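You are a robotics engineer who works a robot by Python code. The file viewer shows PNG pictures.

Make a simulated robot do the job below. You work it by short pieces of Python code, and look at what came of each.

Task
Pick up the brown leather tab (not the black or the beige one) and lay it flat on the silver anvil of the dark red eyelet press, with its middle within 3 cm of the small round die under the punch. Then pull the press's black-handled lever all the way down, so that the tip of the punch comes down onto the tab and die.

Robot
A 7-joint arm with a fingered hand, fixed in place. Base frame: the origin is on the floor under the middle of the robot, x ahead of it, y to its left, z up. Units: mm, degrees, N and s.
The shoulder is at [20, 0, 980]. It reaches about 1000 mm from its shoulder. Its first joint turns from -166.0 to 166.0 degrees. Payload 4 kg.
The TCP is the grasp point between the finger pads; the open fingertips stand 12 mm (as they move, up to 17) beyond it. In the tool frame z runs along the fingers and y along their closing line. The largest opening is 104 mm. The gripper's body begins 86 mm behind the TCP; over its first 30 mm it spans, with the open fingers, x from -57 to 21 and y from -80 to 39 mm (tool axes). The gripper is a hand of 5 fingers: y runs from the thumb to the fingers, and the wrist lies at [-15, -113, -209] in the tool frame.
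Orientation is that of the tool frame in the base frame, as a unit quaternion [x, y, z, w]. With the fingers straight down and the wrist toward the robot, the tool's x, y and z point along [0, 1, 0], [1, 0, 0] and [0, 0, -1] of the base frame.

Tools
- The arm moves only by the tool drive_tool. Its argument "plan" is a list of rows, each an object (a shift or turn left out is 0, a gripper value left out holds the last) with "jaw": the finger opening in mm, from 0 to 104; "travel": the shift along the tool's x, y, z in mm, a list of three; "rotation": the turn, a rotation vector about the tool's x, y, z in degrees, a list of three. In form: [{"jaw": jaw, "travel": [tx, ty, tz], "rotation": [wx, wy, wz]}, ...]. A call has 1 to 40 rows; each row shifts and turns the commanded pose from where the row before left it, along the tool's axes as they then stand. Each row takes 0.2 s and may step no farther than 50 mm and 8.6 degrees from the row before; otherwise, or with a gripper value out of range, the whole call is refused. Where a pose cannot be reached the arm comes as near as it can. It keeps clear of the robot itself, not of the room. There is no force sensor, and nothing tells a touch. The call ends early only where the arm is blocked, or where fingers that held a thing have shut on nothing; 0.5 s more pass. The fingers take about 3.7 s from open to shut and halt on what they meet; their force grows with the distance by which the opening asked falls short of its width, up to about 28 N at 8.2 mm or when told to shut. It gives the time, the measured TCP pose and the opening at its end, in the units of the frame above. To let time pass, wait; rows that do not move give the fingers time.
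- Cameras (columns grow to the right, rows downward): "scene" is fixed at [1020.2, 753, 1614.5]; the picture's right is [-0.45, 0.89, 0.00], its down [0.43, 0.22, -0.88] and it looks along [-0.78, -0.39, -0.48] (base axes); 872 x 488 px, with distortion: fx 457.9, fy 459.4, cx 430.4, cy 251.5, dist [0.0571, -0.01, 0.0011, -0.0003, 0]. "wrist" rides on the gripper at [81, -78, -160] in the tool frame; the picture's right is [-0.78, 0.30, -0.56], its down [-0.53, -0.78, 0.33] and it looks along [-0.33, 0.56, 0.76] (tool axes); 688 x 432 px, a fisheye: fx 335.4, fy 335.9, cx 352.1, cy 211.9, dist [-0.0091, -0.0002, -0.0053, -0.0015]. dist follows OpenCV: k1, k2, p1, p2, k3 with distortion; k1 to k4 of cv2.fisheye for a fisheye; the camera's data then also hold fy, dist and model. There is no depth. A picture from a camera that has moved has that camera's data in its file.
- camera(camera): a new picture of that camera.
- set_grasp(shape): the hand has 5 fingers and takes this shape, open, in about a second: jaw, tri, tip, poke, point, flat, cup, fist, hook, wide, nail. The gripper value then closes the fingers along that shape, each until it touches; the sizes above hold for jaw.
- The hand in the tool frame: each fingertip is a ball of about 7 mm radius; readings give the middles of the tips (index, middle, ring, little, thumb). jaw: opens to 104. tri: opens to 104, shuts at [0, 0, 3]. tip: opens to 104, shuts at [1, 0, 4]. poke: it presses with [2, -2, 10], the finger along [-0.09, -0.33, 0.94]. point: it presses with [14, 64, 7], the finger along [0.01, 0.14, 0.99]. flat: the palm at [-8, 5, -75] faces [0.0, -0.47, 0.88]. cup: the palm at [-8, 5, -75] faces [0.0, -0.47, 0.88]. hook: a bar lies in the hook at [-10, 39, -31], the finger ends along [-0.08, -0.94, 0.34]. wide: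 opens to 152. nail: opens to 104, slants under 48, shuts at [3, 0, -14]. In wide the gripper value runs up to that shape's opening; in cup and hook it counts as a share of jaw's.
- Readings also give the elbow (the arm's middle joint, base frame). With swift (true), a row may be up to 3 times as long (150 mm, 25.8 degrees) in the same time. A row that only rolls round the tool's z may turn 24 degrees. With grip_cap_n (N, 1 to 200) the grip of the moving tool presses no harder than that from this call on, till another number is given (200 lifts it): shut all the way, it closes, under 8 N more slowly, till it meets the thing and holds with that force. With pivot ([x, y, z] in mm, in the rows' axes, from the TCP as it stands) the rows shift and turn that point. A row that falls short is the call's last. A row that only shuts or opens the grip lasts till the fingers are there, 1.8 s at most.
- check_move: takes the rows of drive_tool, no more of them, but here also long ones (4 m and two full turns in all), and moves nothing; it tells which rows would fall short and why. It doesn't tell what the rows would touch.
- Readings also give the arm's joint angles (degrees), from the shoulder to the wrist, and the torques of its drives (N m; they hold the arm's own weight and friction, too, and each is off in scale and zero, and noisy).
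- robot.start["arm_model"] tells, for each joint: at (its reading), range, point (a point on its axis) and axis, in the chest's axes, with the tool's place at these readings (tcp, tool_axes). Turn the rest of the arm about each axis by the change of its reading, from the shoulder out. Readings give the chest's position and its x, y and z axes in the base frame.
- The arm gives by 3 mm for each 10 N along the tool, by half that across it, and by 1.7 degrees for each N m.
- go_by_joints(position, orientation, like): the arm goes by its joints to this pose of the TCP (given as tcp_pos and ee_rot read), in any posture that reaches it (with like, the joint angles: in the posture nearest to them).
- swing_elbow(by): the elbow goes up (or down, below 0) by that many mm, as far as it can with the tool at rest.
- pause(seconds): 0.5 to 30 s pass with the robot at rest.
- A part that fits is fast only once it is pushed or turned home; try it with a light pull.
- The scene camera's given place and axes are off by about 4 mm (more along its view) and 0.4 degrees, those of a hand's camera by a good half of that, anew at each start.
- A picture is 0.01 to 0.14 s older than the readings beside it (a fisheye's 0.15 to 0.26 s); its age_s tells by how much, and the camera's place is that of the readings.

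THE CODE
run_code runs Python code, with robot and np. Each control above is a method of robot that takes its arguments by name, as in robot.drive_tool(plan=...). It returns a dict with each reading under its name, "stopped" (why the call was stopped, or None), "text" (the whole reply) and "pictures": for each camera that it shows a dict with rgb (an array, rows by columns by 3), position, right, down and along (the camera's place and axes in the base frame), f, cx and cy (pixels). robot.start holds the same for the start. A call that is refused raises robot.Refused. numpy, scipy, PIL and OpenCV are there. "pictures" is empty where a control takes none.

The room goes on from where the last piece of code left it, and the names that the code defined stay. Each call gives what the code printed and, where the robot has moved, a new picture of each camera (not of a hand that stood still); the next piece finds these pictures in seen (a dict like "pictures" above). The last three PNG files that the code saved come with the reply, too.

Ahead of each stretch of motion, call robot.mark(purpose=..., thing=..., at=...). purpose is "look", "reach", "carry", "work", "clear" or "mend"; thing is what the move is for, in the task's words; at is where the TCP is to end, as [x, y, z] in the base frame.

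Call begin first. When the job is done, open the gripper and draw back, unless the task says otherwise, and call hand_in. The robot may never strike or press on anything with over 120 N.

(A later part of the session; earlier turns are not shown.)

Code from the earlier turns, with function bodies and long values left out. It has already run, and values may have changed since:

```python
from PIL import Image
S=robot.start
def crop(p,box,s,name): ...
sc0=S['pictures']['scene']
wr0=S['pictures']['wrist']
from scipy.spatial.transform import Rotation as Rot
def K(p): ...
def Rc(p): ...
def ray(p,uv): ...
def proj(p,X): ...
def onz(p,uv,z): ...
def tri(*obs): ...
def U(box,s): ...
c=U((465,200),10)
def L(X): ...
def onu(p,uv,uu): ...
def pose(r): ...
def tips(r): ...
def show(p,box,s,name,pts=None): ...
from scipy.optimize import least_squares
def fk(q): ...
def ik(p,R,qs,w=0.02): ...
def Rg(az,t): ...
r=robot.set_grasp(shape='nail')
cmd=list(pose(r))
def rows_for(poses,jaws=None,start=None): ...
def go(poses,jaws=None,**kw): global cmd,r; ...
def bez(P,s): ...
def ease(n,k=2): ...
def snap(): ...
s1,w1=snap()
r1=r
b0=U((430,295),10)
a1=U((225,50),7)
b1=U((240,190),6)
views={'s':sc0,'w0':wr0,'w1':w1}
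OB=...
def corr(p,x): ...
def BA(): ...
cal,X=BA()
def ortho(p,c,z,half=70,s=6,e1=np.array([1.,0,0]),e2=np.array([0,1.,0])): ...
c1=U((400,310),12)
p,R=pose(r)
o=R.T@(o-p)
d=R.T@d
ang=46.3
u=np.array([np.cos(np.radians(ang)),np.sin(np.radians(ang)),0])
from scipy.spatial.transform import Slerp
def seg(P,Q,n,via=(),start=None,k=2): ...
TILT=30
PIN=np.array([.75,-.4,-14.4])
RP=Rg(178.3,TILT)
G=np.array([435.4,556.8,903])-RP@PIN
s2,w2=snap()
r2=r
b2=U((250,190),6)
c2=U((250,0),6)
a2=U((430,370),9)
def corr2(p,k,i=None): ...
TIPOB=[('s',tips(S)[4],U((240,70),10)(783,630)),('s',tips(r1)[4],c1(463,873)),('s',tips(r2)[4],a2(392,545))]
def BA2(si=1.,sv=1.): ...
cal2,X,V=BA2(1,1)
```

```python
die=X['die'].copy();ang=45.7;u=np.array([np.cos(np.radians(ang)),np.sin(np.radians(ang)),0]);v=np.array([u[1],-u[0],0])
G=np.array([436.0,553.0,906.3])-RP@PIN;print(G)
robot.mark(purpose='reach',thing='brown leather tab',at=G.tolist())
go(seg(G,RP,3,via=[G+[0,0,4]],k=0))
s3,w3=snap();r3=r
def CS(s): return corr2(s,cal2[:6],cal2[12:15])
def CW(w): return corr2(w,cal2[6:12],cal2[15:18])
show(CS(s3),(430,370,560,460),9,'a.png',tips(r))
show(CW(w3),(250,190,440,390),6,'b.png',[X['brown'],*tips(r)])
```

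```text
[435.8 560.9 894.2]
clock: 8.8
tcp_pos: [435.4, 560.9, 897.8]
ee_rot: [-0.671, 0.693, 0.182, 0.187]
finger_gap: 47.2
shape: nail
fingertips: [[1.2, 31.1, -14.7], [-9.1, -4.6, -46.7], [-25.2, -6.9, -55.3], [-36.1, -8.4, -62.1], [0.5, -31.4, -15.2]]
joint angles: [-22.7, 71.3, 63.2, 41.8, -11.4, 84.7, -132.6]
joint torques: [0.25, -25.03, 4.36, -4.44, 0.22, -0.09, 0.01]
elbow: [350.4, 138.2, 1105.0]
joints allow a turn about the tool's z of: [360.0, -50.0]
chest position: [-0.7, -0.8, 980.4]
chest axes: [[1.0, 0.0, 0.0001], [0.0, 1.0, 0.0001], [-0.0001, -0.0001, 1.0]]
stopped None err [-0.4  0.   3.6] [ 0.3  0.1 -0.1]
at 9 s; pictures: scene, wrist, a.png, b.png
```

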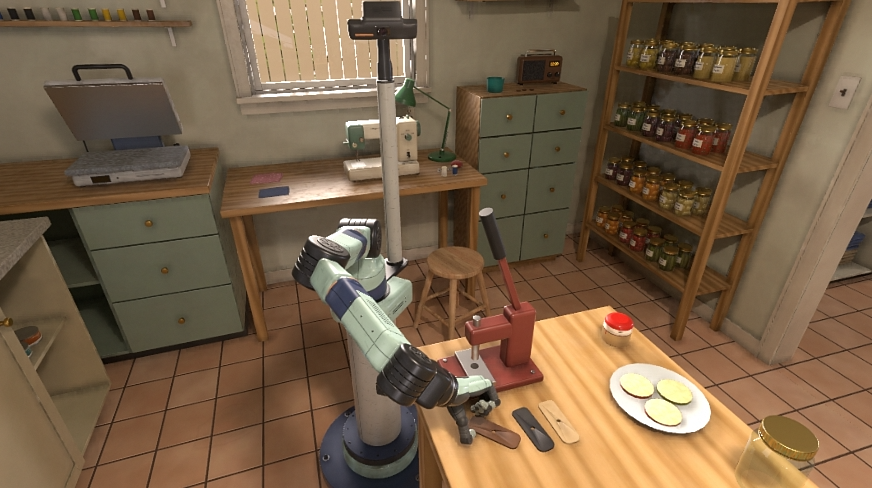

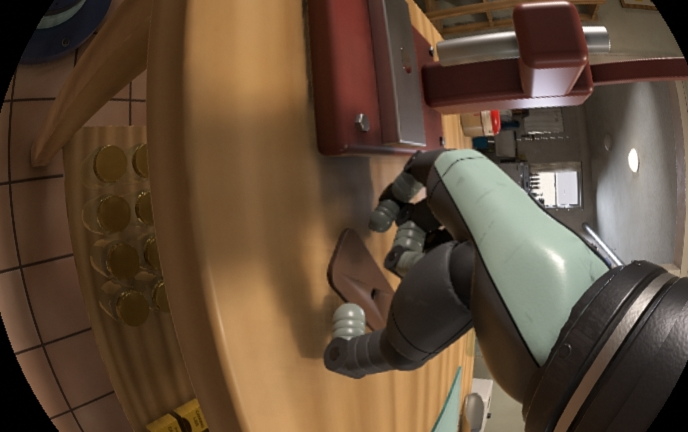

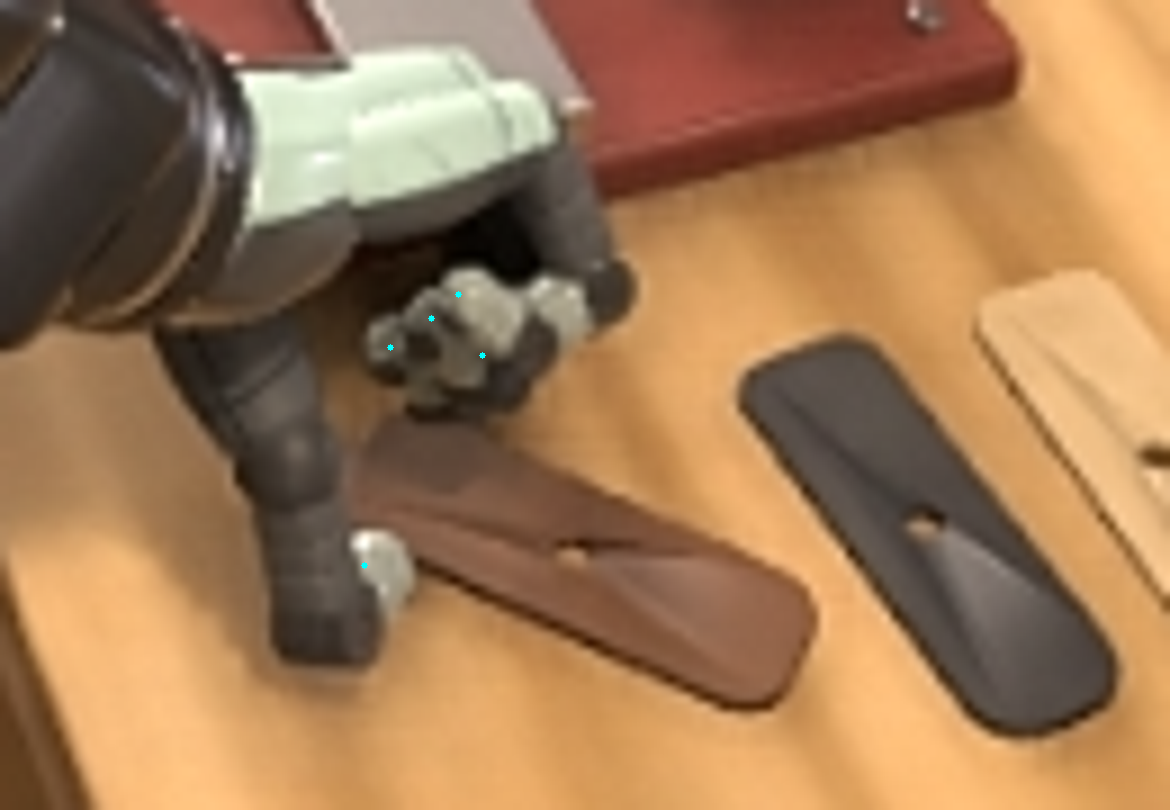

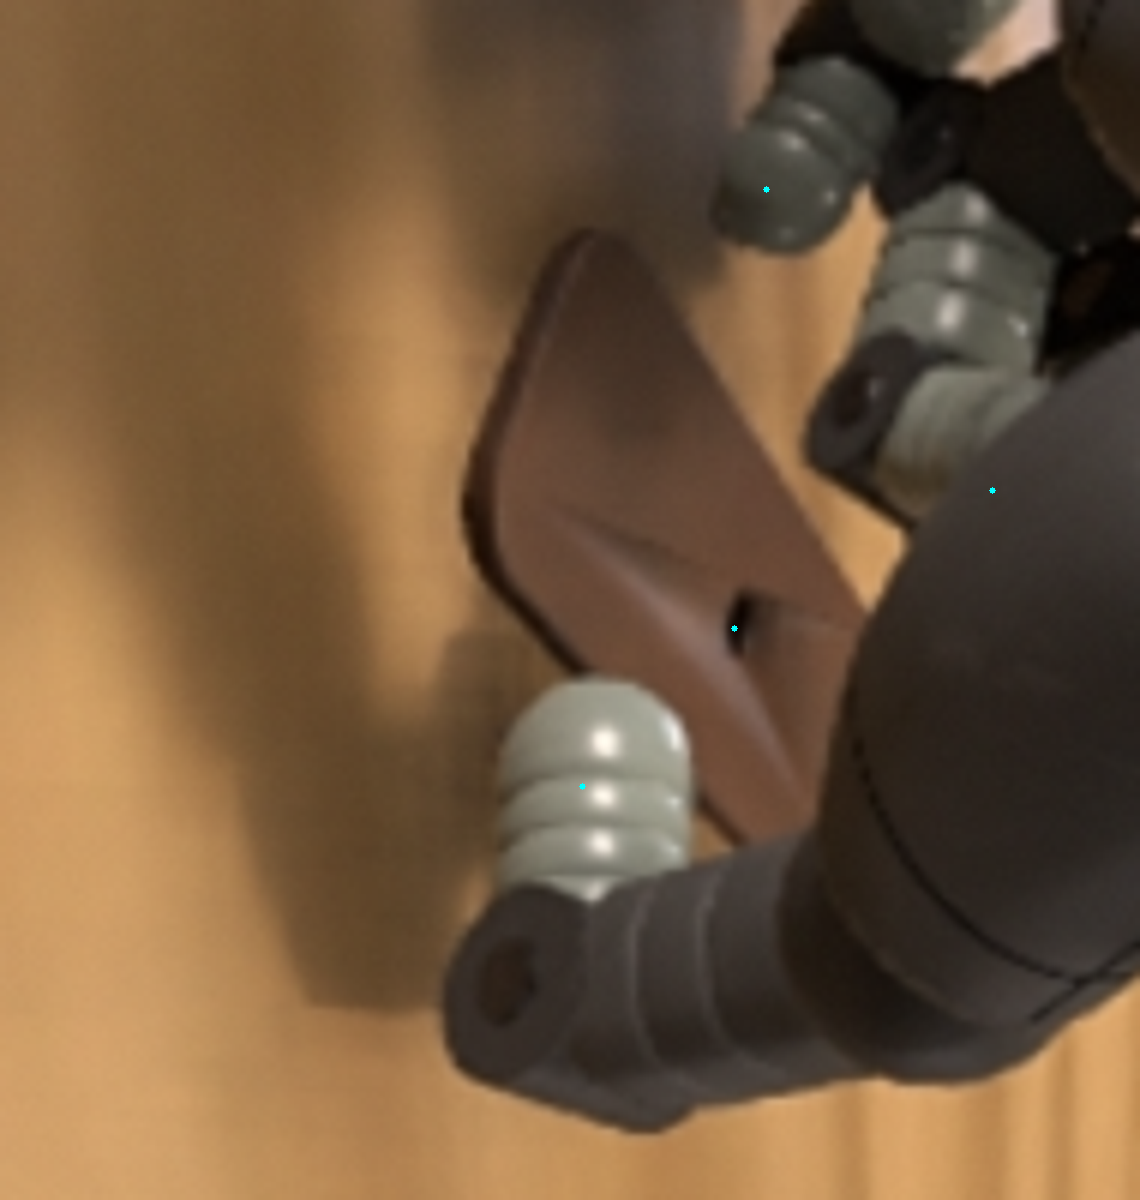

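```python
P=cmd[0]+[0,0,1.0]
go([(P,RP),(P,RP)],[0,0],grip_cap_n=7)
s4,w4=snap();r4=r
show(CS(s4),(430,370,560,460),9,'a.png',tips(r))
show(CW(w4),(250,190,440,390),6,'b.png',[X['brown'],*tips(r)])
```

```text
clock: 9.7
tcp_pos: [435.6, 560.6, 896.6]
ee_rot: [-0.671, 0.694, 0.182, 0.186]
finger_gap: 33.8
shape: nail
fingertips: [[1.7, 23.4, -13.9], [-9.1, -4.6, -46.7], [-25.2, -6.9, -55.3], [-36.1, -8.4, -62.1], [2.3, -23.7, -14.6]]
joint angles: [-22.6, 71.3, 63.3, 41.9, -11.3, 84.8, -132.6]
joint torques: [0.85, -27.34, 5.14, -5.51, 0.19, 0.04, 0.02]
elbow: [353.7, 138.5, 1103.2]
joints allow a turn about the tool's z of: [360.0, -50.0]
chest position: [-0.7, -0.7, 980.4]
chest axes: [[1.0, 0.0, 0.0001], [0.0, 1.0, 0.0], [-0.0001, 0.0, 1.0]]
stopped None err [-0.2 -0.3  1.4] [ 0.2  0.2 -0.2]
at 10 s; pictures: scene, wrist, a.png, b.png
```

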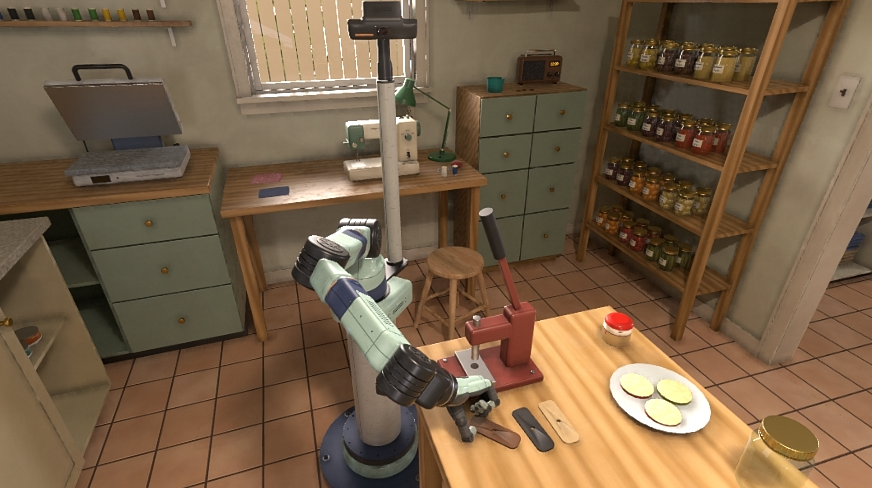

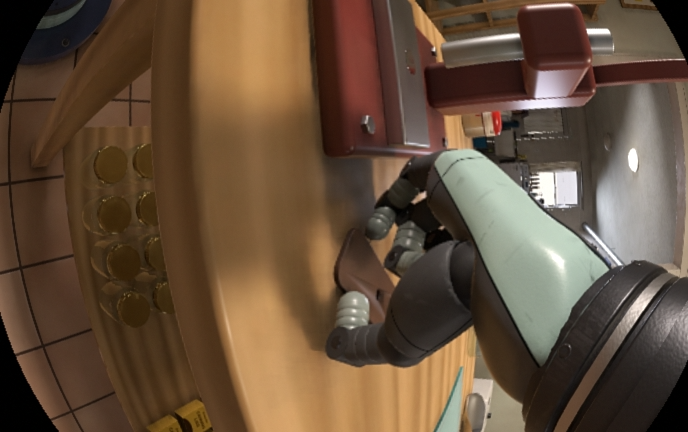

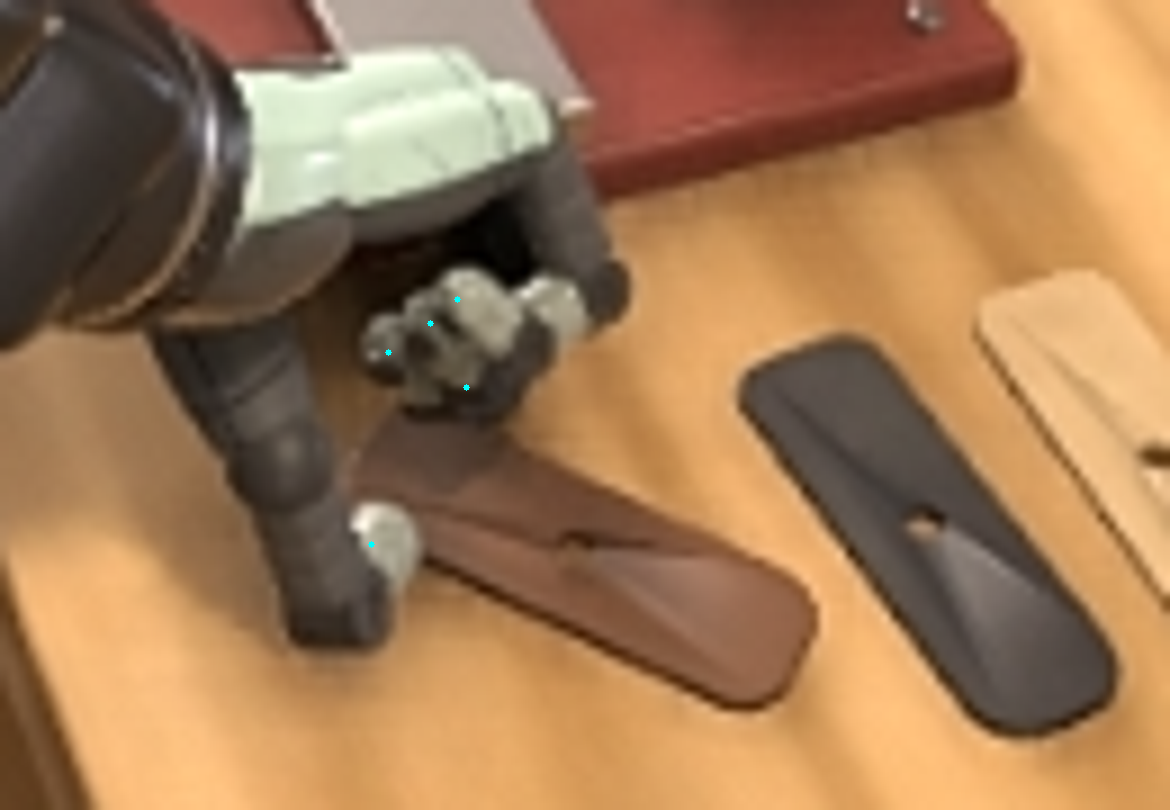

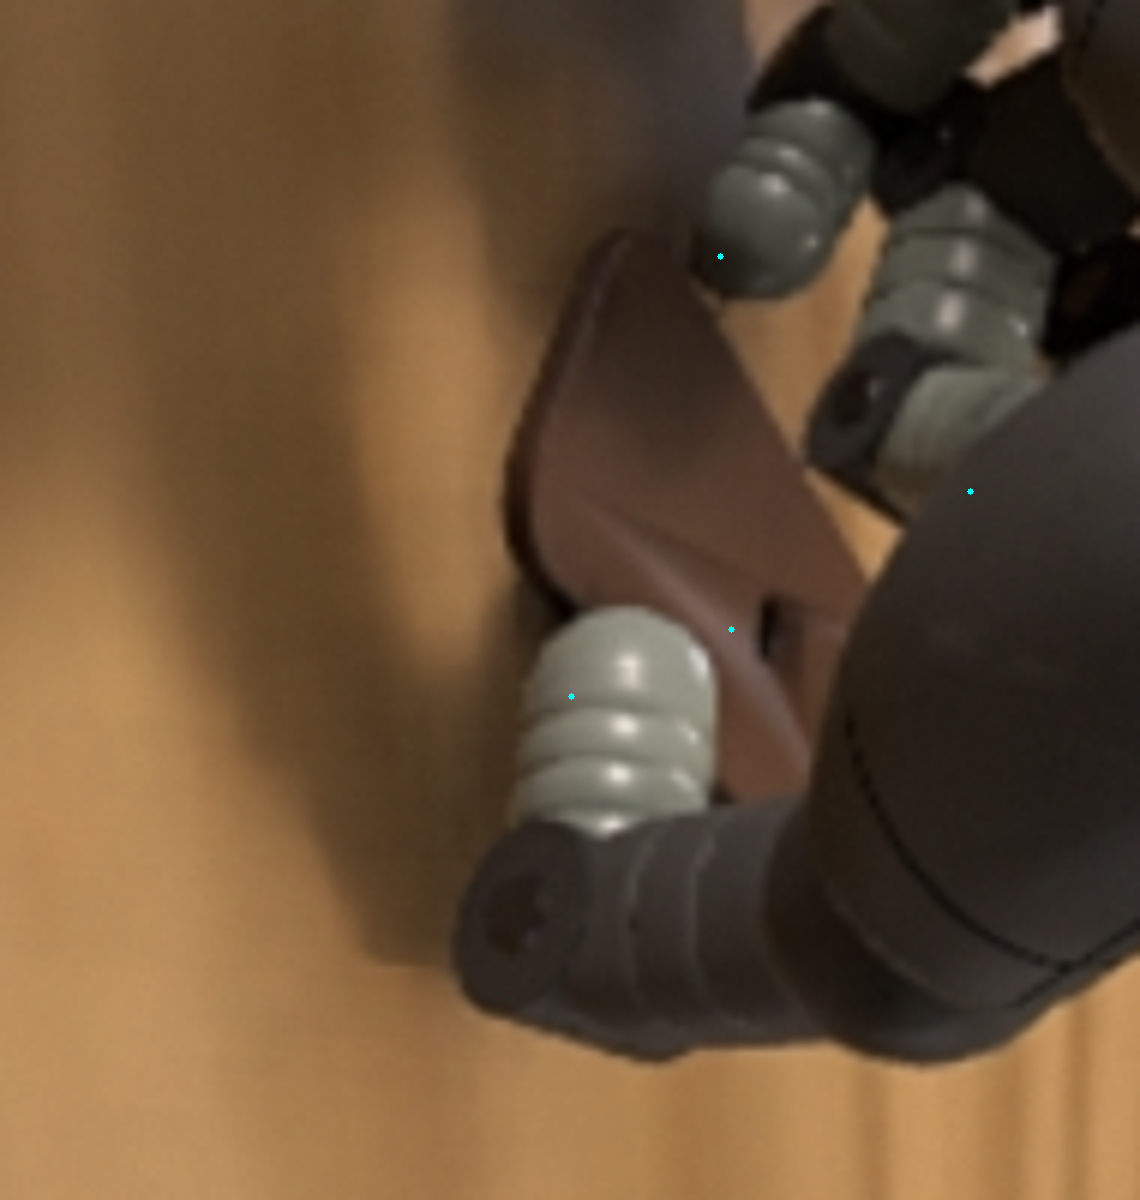

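```python
RA=Rg(ang+90,TILT)
GA=die-47*u;GA[2]=936;GA=GA-RA@PIN;print(GA)
robot.mark(purpose='carry',thing='brown leather tab',at=GA.tolist())
P=cmd[0].copy()
go([(P+[0,0,h],RP) for h in (5,13,21,29,37,44)])
s5,w5=snap();r5=r
show(CS(s5),(430,350,560,460),9,'a.png',tips(r))
show(CW(w5),(250,190,440,390),6,'b.png',[*tips(r)])
```

```text
[293.2 471.4 923.9]
clock: 11.4
tcp_pos: [434.9, 560.7, 938.8]
ee_rot: [-0.672, 0.694, 0.181, 0.187]
finger_gap: 31.0
shape: nail
fingertips: [[2.1, 22.4, -14.5], [-9.2, -3.5, -53.4], [-25.5, -6.0, -60.9], [-36.3, -7.8, -66.3], [2.3, -23.7, -14.6]]
joint angles: [-23.9, 68.7, 63.7, 38.6, -10.4, 88.6, -130.6]
joint torques: [0.06, -29.23, 5.9, -6.22, 0.78, 0.03, 0.05]
elbow: [343.1, 144.6, 1117.1]
joints allow a turn about the tool's z of: [150.0, -50.0]
chest position: [-0.6, -0.7, 980.4]
chest axes: [[1.0, 0.0, 0.0], [0.0, 1.0, 0.0], [0.0, 0.0, 1.0]]
stopped None err [-0.9 -0.2 -0.4] [ 0.2 -0.  -0.1]
at 11 s; pictures: scene, wrist, a.png, b.png
```

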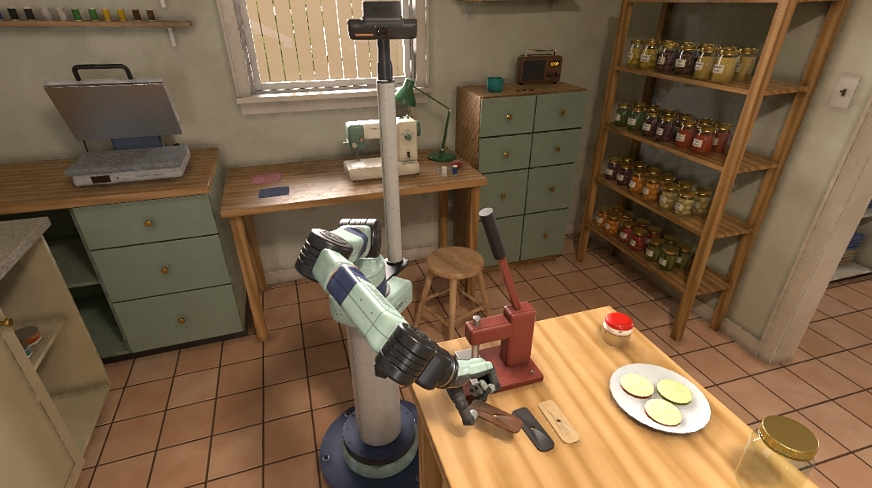

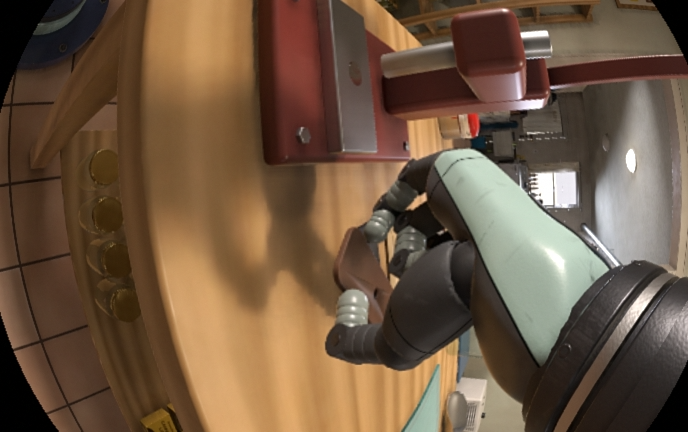

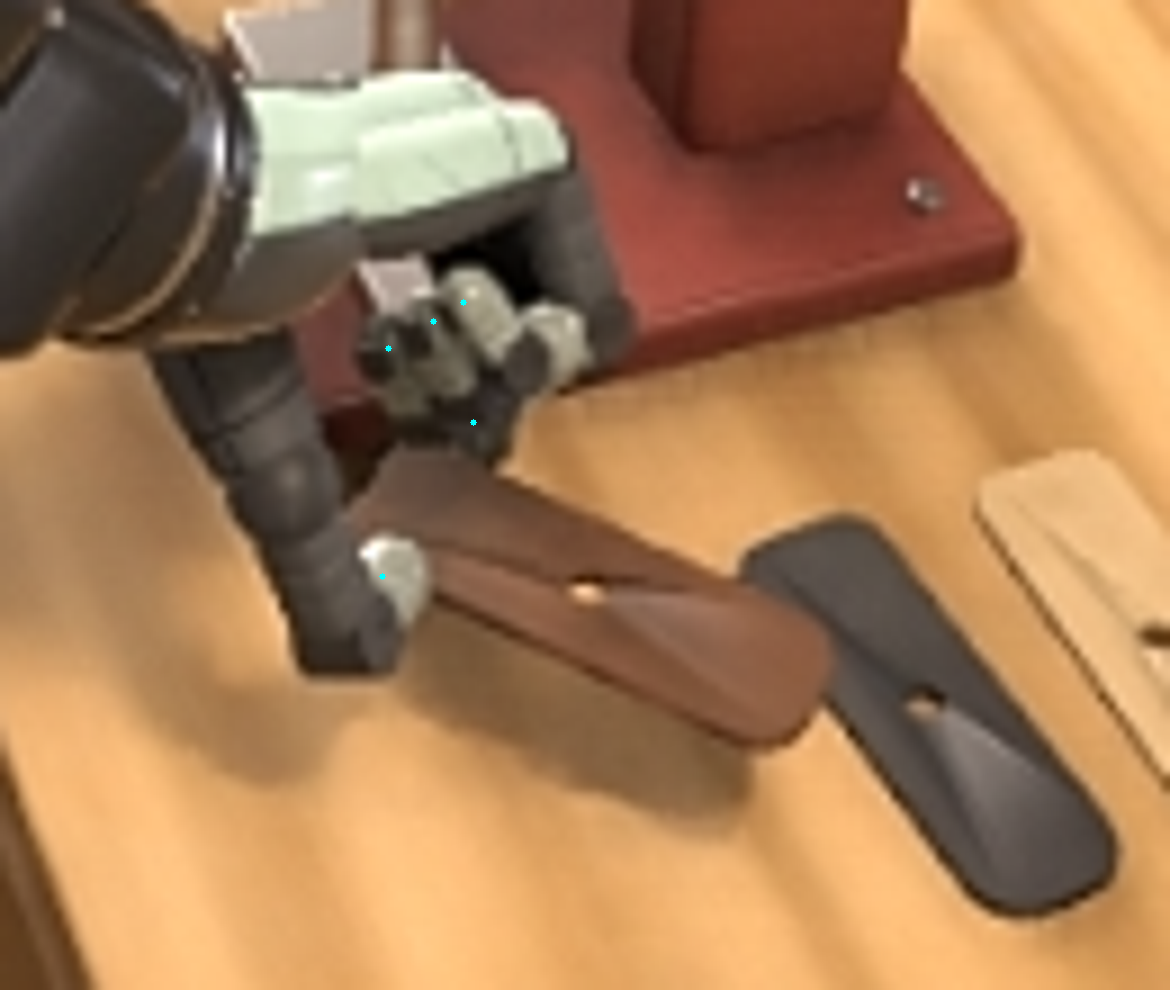

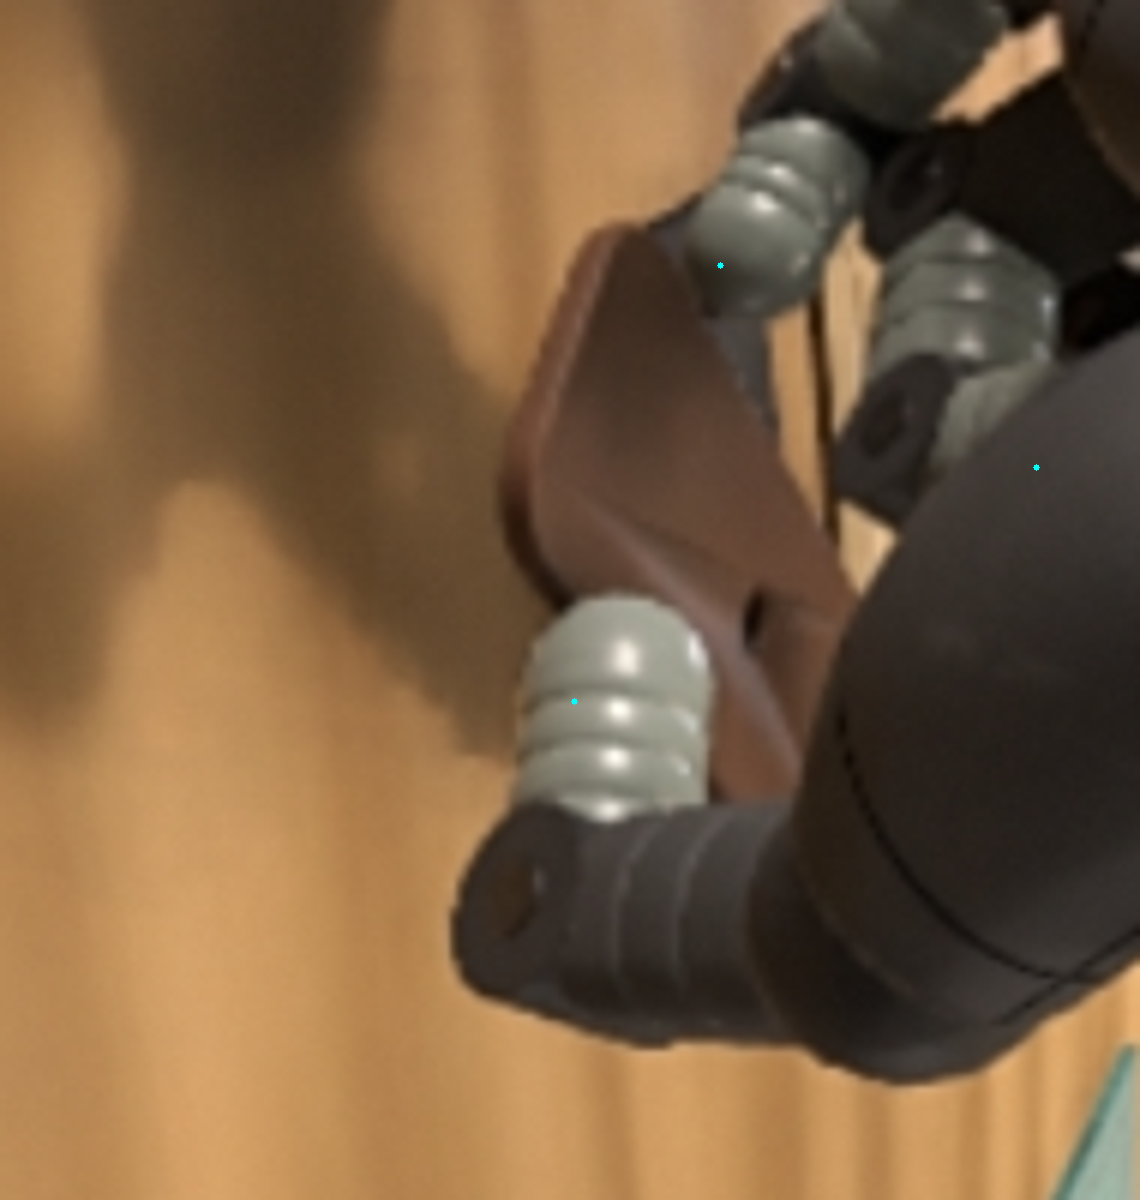

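```python
a5=U((430,350),9)
def onx(p,uv,x):
    o,d=ray(p,uv);return o+d*(x-o[0])/d[0]
for n,q0_,q5 in [('hole',(576,551),(586,590)),('far corner',(755,703),(770,742)),('far corner2',(815,615),(833,650))]:
    A=onz(CS(s2),a2(*q0_),902.5);B=onx(CS(s5),a5(*q5),A[0]);o,d=ray(CS(s5),a5(*q5));C=o+d*(A[1]-o[1])/d[1];print(n,A,B-A,C-A)
print('hole tri',tri((CS(s5),a5(586,590)),(CW(w5),b2(757,617))))
print('punch low',L(onu(CS(s2),b0(451,630),0)), tri((CS(s2),b0(451,630)),(V['w1'],a1(770,562)),(V['w2'],c2(1045,335))))
for n,q,uu in [('ramtop',b0(467,226),0),('head front top near',b0(428,360),20),('head front bottom near',b0(420,505),20),('head front top far',b0(362,268),-20),('col top front',b0(825,200),25),('col top back',b0(1055,150),25),
 ('lever end',c(210,119),0),('handle low',c(350,565),0),('lever root',c(515,1075),0),('hl',c(140,135),0),('hr',c(280,100),0)]:
    print(n,L(onu(CS(s2),q,uu)))
print(L(pose(r)[0]))
# little finger joints in tool frame, from two scene views
def tool_ray(s,rr,uv):
    p,R=pose(rr);o,d=ray(CS(s),uv);return R.T@(o-p),R.T@d
for n,q in [('MCP',(545,160)),('PIP',(555,335))]:
    o,d=tool_ray(s5,r5,a5(*q));print(n,[o+d*(x-o[0])/d[0] for x in(-10,-28,-45)])
```

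```text
hole [436.5 587.4 902.5] [ 0.  -0.6 40.8] [ 1.9  0.  43. ]
far corner [454.2 631.6 902.5] [ 0.  -0.4 40.2] [ 1.8  0.  42.3]
far corner2 [428.6 636.1 902.5] [ 0.  -0.1 41.8] [ 0.6  0.  42.5]
hole tri (array([435.6, 587. , 945.3]), array([2., 2.]))
punch low [  0.   -0.7 950.9] (array([320.2, 499.8, 951.3]), array([0.4, 0.8, 0.4]))
ramtop [  -0.     1.  1056.5]
head front top near [  20.    17.4 1042.2]
head front bottom near [  20.    17.4 1005.7]
head front top far [ -20.    14.5 1034.7]
col top front [  25.   -64.7 1065.1]
col top back [  25.  -116.1 1065.5]
lever end [   0.    -4.7 1285.8]
handle low [   0.   -39.8 1189.2]
lever root [   0.   -87.2 1060.9]
hl [   0.     8.6 1284.6]
hr [  -0.   -18.1 1287.5]
[123.7  38.6 938.8]
MCP [array([-10.,  69., -45.]), array([-28. ,  46.3, -60.3]), array([-45. ,  24.8, -74.7])]
PIP [array([-10. ,  45.2, -18. ]), array([-28. ,  23.3, -34.2]), array([-45. ,   2.6, -49.5])]
at 11 s; pictures: none, as the robot has not moved
```

```python
def W(uu,vv,z): P=die+uu*u+vv*v;P[2]=z;return P
robot.mark(purpose='carry',thing='brown leather tab',at=W(-40,-1,926).tolist())
path=seg(W(-50,50,935),RA,14,via=[W(85,125,942),W(-55,135,940)])
print(np.array([L(P) for P,Q in path]))
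print(robot.check_move(plan=rows_for(path))['text'])
go(path)
s6,w6=snap();r6=r
show(CS(s6),(400,295,550,410),8,'a.png')
show(CW(w6),(250,100,520,390),4,'b.png',[die])
```

```text
[[121.   46.2 939.4]
 [112.7  59.1 939.8]
 [ 97.5  75.7 940.2]
 [ 79.9  89.  940.4]
 [ 60.6  99.  940.5]
 [ 40.5 105.6 940.3]
 [ 20.6 108.6 940. ]
 [  1.5 108.2 939.6]
 [-15.8 104.  938.9]
 [-30.4  96.2 938.2]
 [-41.6  84.7 937.2]
 [-48.4  69.3 936.2]
 [-50.1  56.9 935.4]
 [-50.   50.  935. ]]
every row is in reach
fingertips at the last pose, as now bent (base frame): [[299.0, 437.0, 946.0], [311.0, 412.0, 986.0], [319.0, 418.0, 1000.0], [325.0, 422.0, 1011.0], [332.0, 405.0, 947.0]]
clock: 14.6
tcp_pos: [321.4, 426.7, 933.7]
ee_rot: [-0.376, 0.89, 0.099, 0.239]
finger_gap: 16.9
shape: nail
fingertips: [[2.5, 14.7, -13.0], [-9.3, -3.8, -46.6], [-25.3, -7.6, -56.1], [-36.6, -8.2, -62.5], [2.2, -17.2, -15.5]]
joint angles: [12.5, 37.5, 72.1, 107.5, 3.0, 29.6, -102.5]
joint torques: [0.58, -13.63, 6.35, -8.85, 0.34, -0.33, -0.03]
elbow: [245.7, -51.8, 1281.8]
joints allow a turn about the tool's z of: [360.0, -150.0]
chest position: [-0.6, -0.7, 980.4]
chest axes: [[1.0, 0.0, 0.0], [0.0, 1.0, 0.0], [0.0, 0.0, 1.0]]
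stopped in row 14: the held thing left the tool; the commanded pose is now the measured one
stopped stopped in row 14: the held thing left the tool; the commanded pose is now the measured one err [-0.3 -1.7 -1.3] [-0.2 -0.1  0.1]
at 15 s; pictures: scene, wrist, a.png, b.png
```

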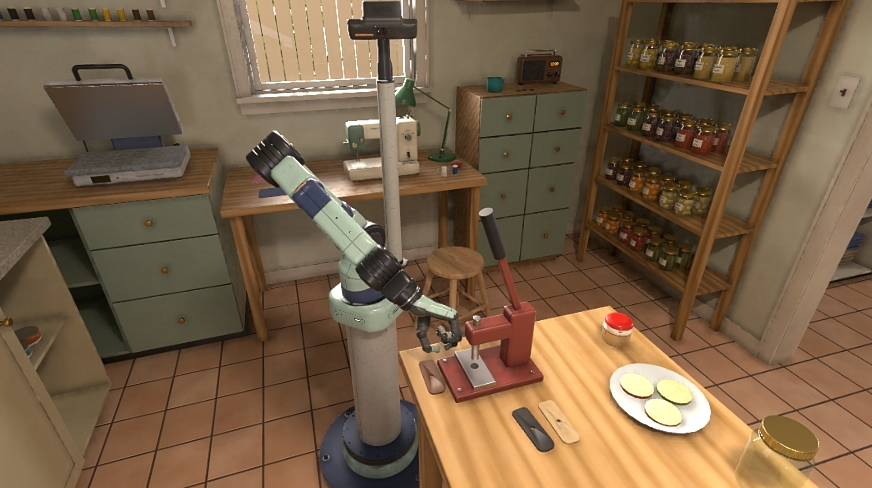

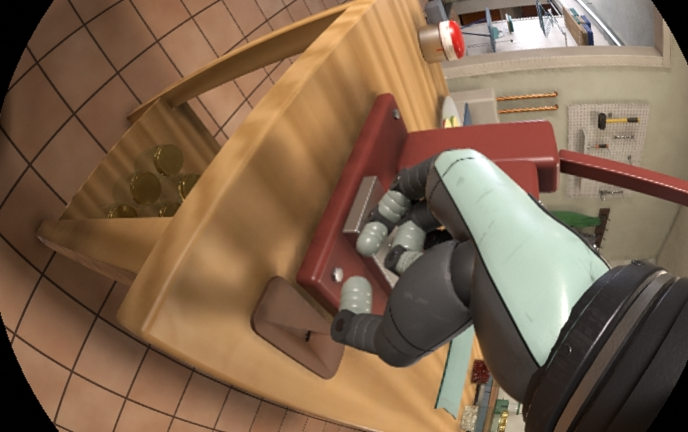

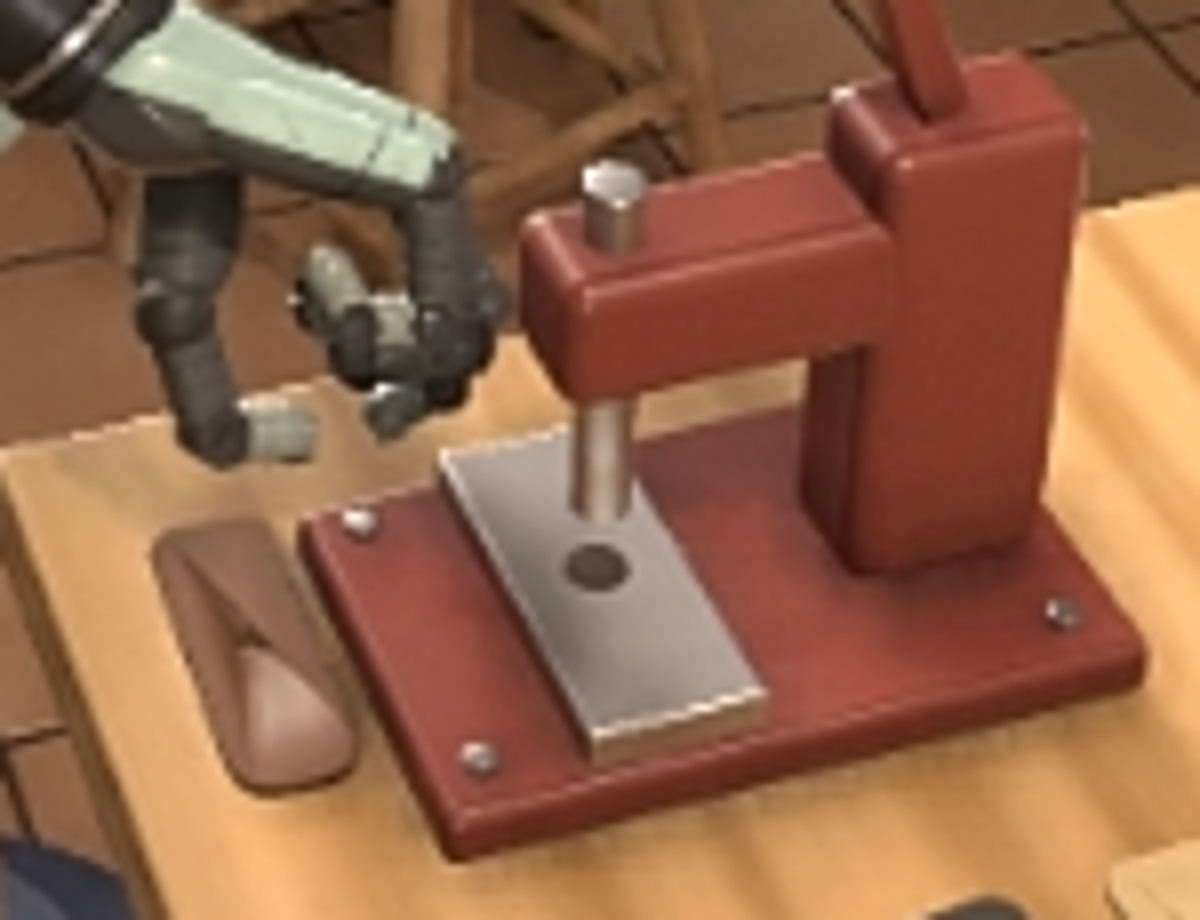

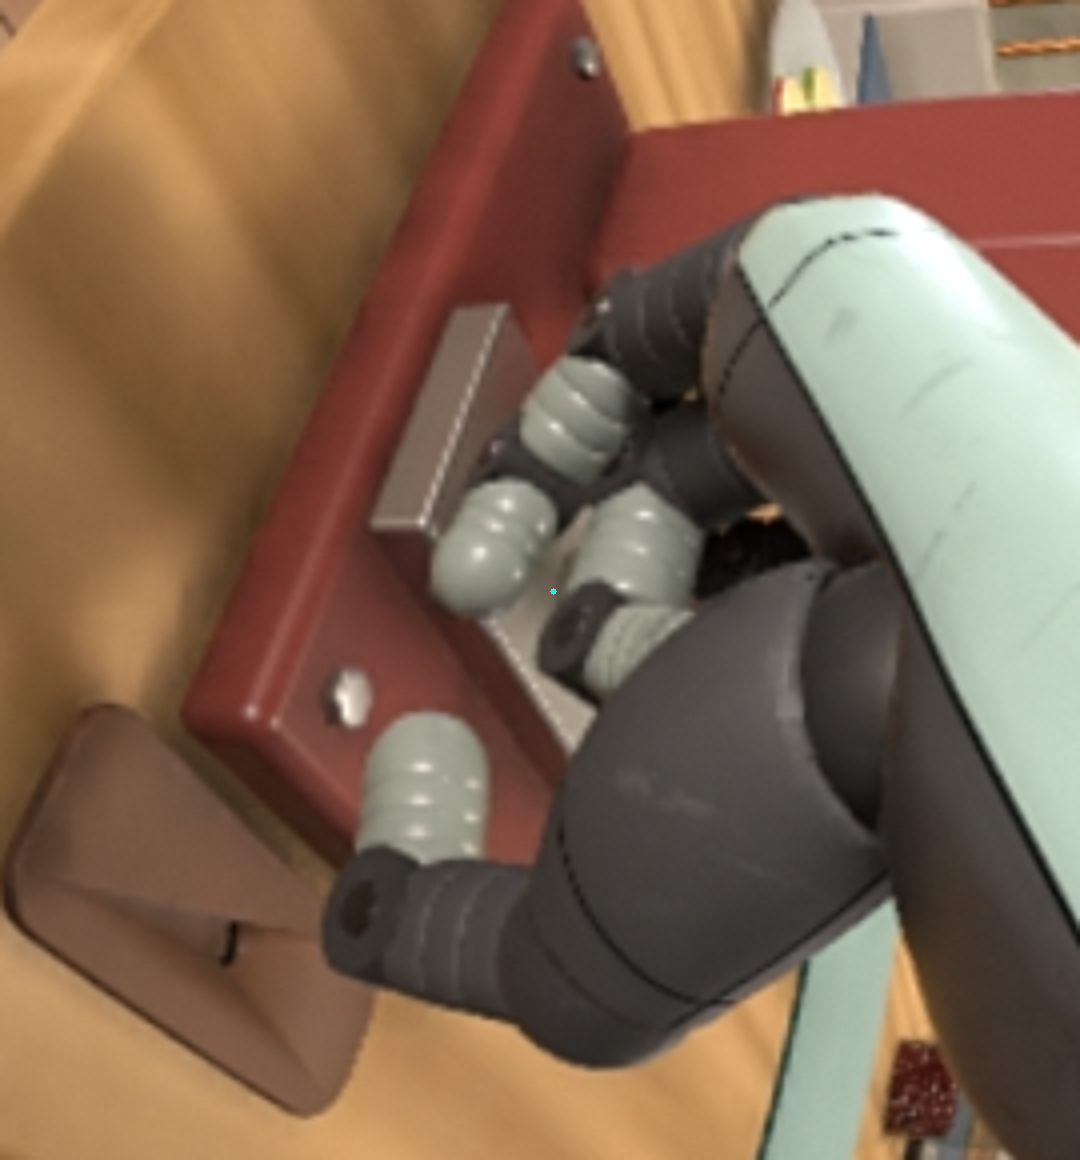

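```python
s6,w6=snap()
Image.fromarray(np.hstack([ortho(p,W(0,90,0),902.5,half=80,s=5,e1=u,e2=-v) for p in (CS(s6),CW(w6))])).save('a.png')
show(CS(s6),(410,320,470,365),20,'b.png')
show(CS(s6),(390,330,560,470),7,'c.png',[W(a,b,z) for a in(-57,57) for b in(63,) for z in(899.5,917)]+[W(a,135,899.5) for a in range(-120,200,20)])
print(robot.camera(camera='scene')['text'])
```

```text
taken
at 15 s; pictures: a.png, b.png, c.png
```

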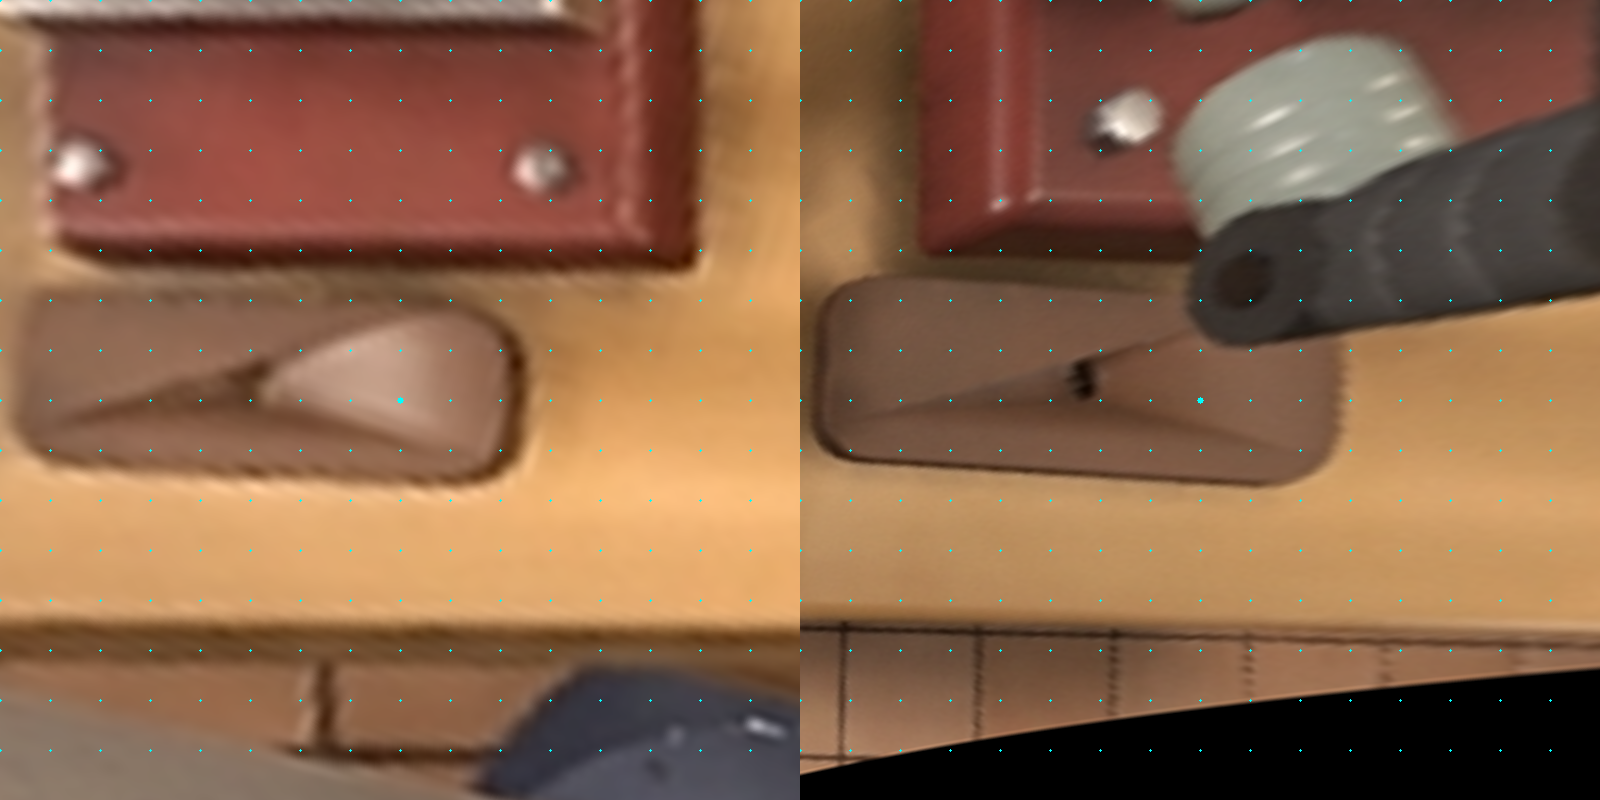

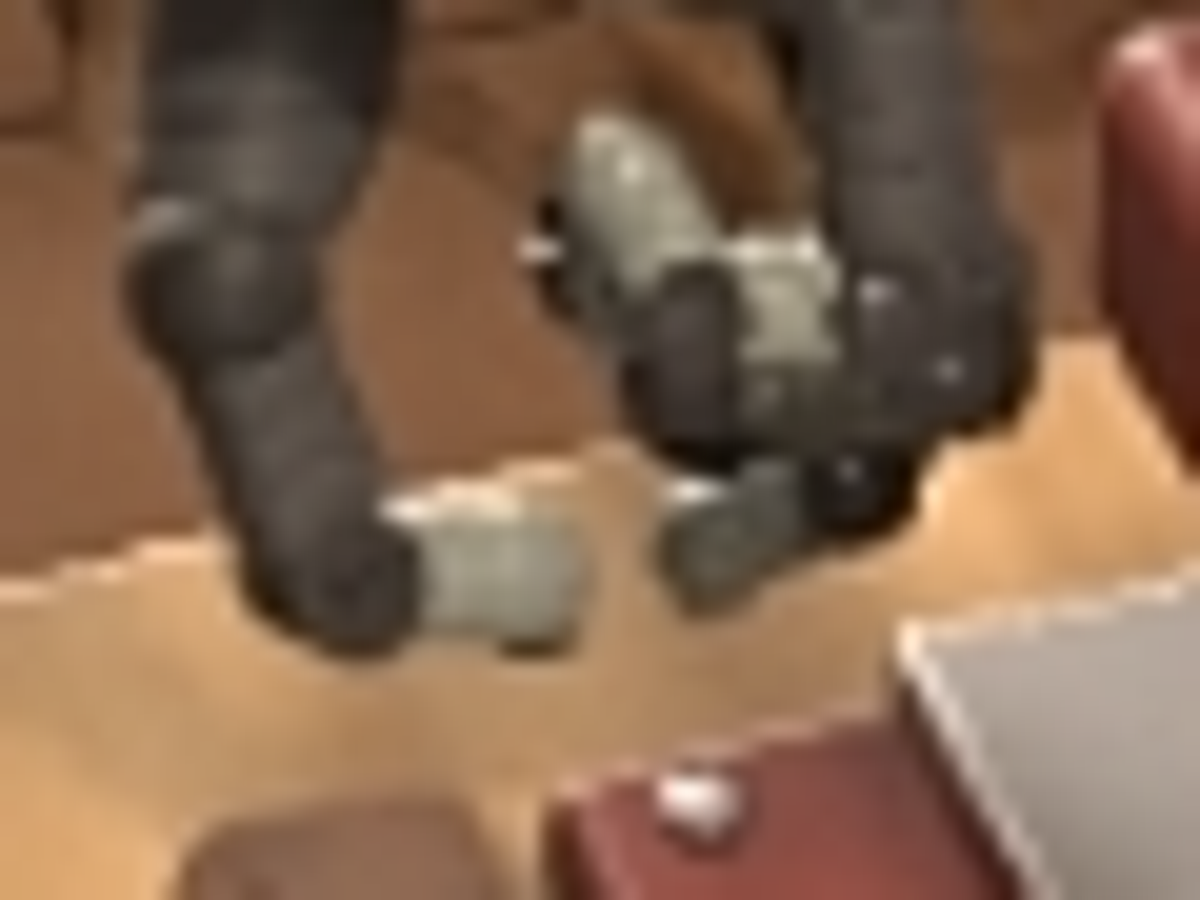

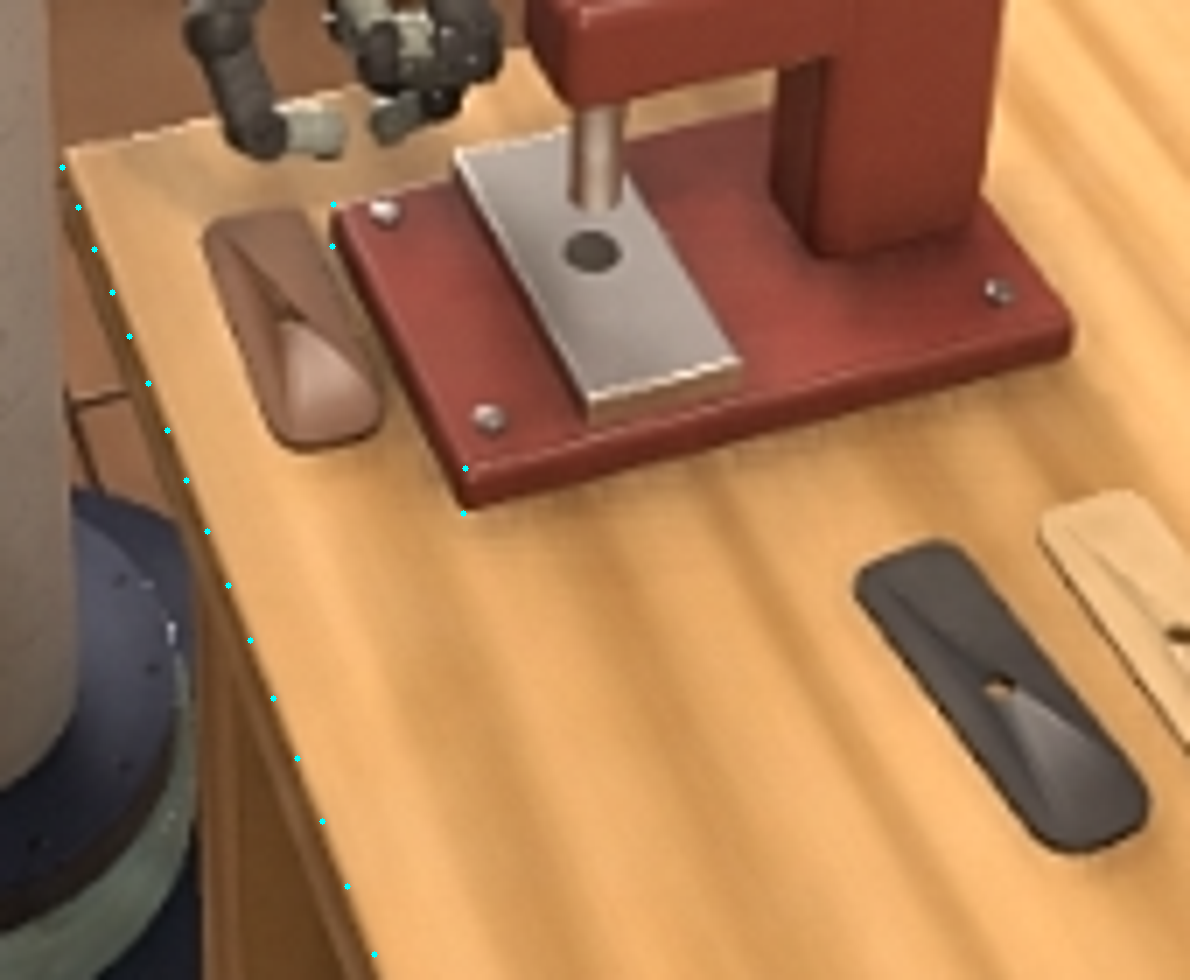

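```python
R0=Rg(ang+90,0)
robot.mark(purpose='mend',thing='brown leather tab',at=W(12,130,912).tolist())
sl=Slerp([0,1],Rot.from_matrix([cmd[1],R0]))
path=[(bez([cmd[0],W(-55,135,942),W(12,130,922)],s),sl(min(1,s**2)).as_matrix()) for s in ease(12)]
print(max(np.linalg.norm(x['rotation']) for x in rows_for(path)),robot.check_move(plan=rows_for(path))['text'])
go(path,[70]*12)
s7,w7=snap();r7=r
print([L(t) for t in tips(r)])
show(CS(s7),(370,300,500,420),8,'a.png',tips(r))
show(CW(w7),(220,100,490,390),4,'b.png',[*tips(r),W(12,88.5,902.5)])
```

```text
5.096448222463716 every row is in reach
fingertips at the last pose, as now bent (base frame): [[415.0, 419.0, 936.0], [432.0, 421.0, 970.0], [445.0, 430.0, 978.0], [454.0, 438.0, 984.0], [432.0, 405.0, 937.0]]
clock: 18.3
tcp_pos: [422.9, 418.4, 922.5]
ee_rot: [-0.388, 0.922, 0.0, -0.001]
finger_gap: 70.8
shape: nail
fingertips: [[0.2, 41.9, 3.7], [-9.3, -3.8, -46.6], [-25.0, -7.6, -55.4], [-36.6, -8.2, -62.5], [-0.8, -42.7, 2.3]]
joint angles: [-6.6, 52.0, 54.4, 69.8, -2.8, 72.6, -87.8]
joint torques: [0.06, -23.91, 6.18, -9.26, 0.51, 0.07, 0.01]
elbow: [317.6, 34.9, 1217.9]
joints allow a turn about the tool's z of: [250.0, -60.0]
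chest position: [-0.6, -0.7, 980.4]
chest axes: [[1.0, 0.0, 0.0], [0.0, 1.0, 0.0], [0.0, 0.0, 1.0]]
stopped None err [0.7 1.5 0.5] [-0.   0.1 -0.1]
[array([ 13.4,  87.5, 918.8]), array([ 22.9, 133.3, 969.1]), array([ 38.6, 137.1, 977.8]), array([ 50.2, 137.7, 984.9]), array([ 14.3, 172.1, 920.2])]
at 18 s; pictures: scene, wrist, a.png, b.png
```

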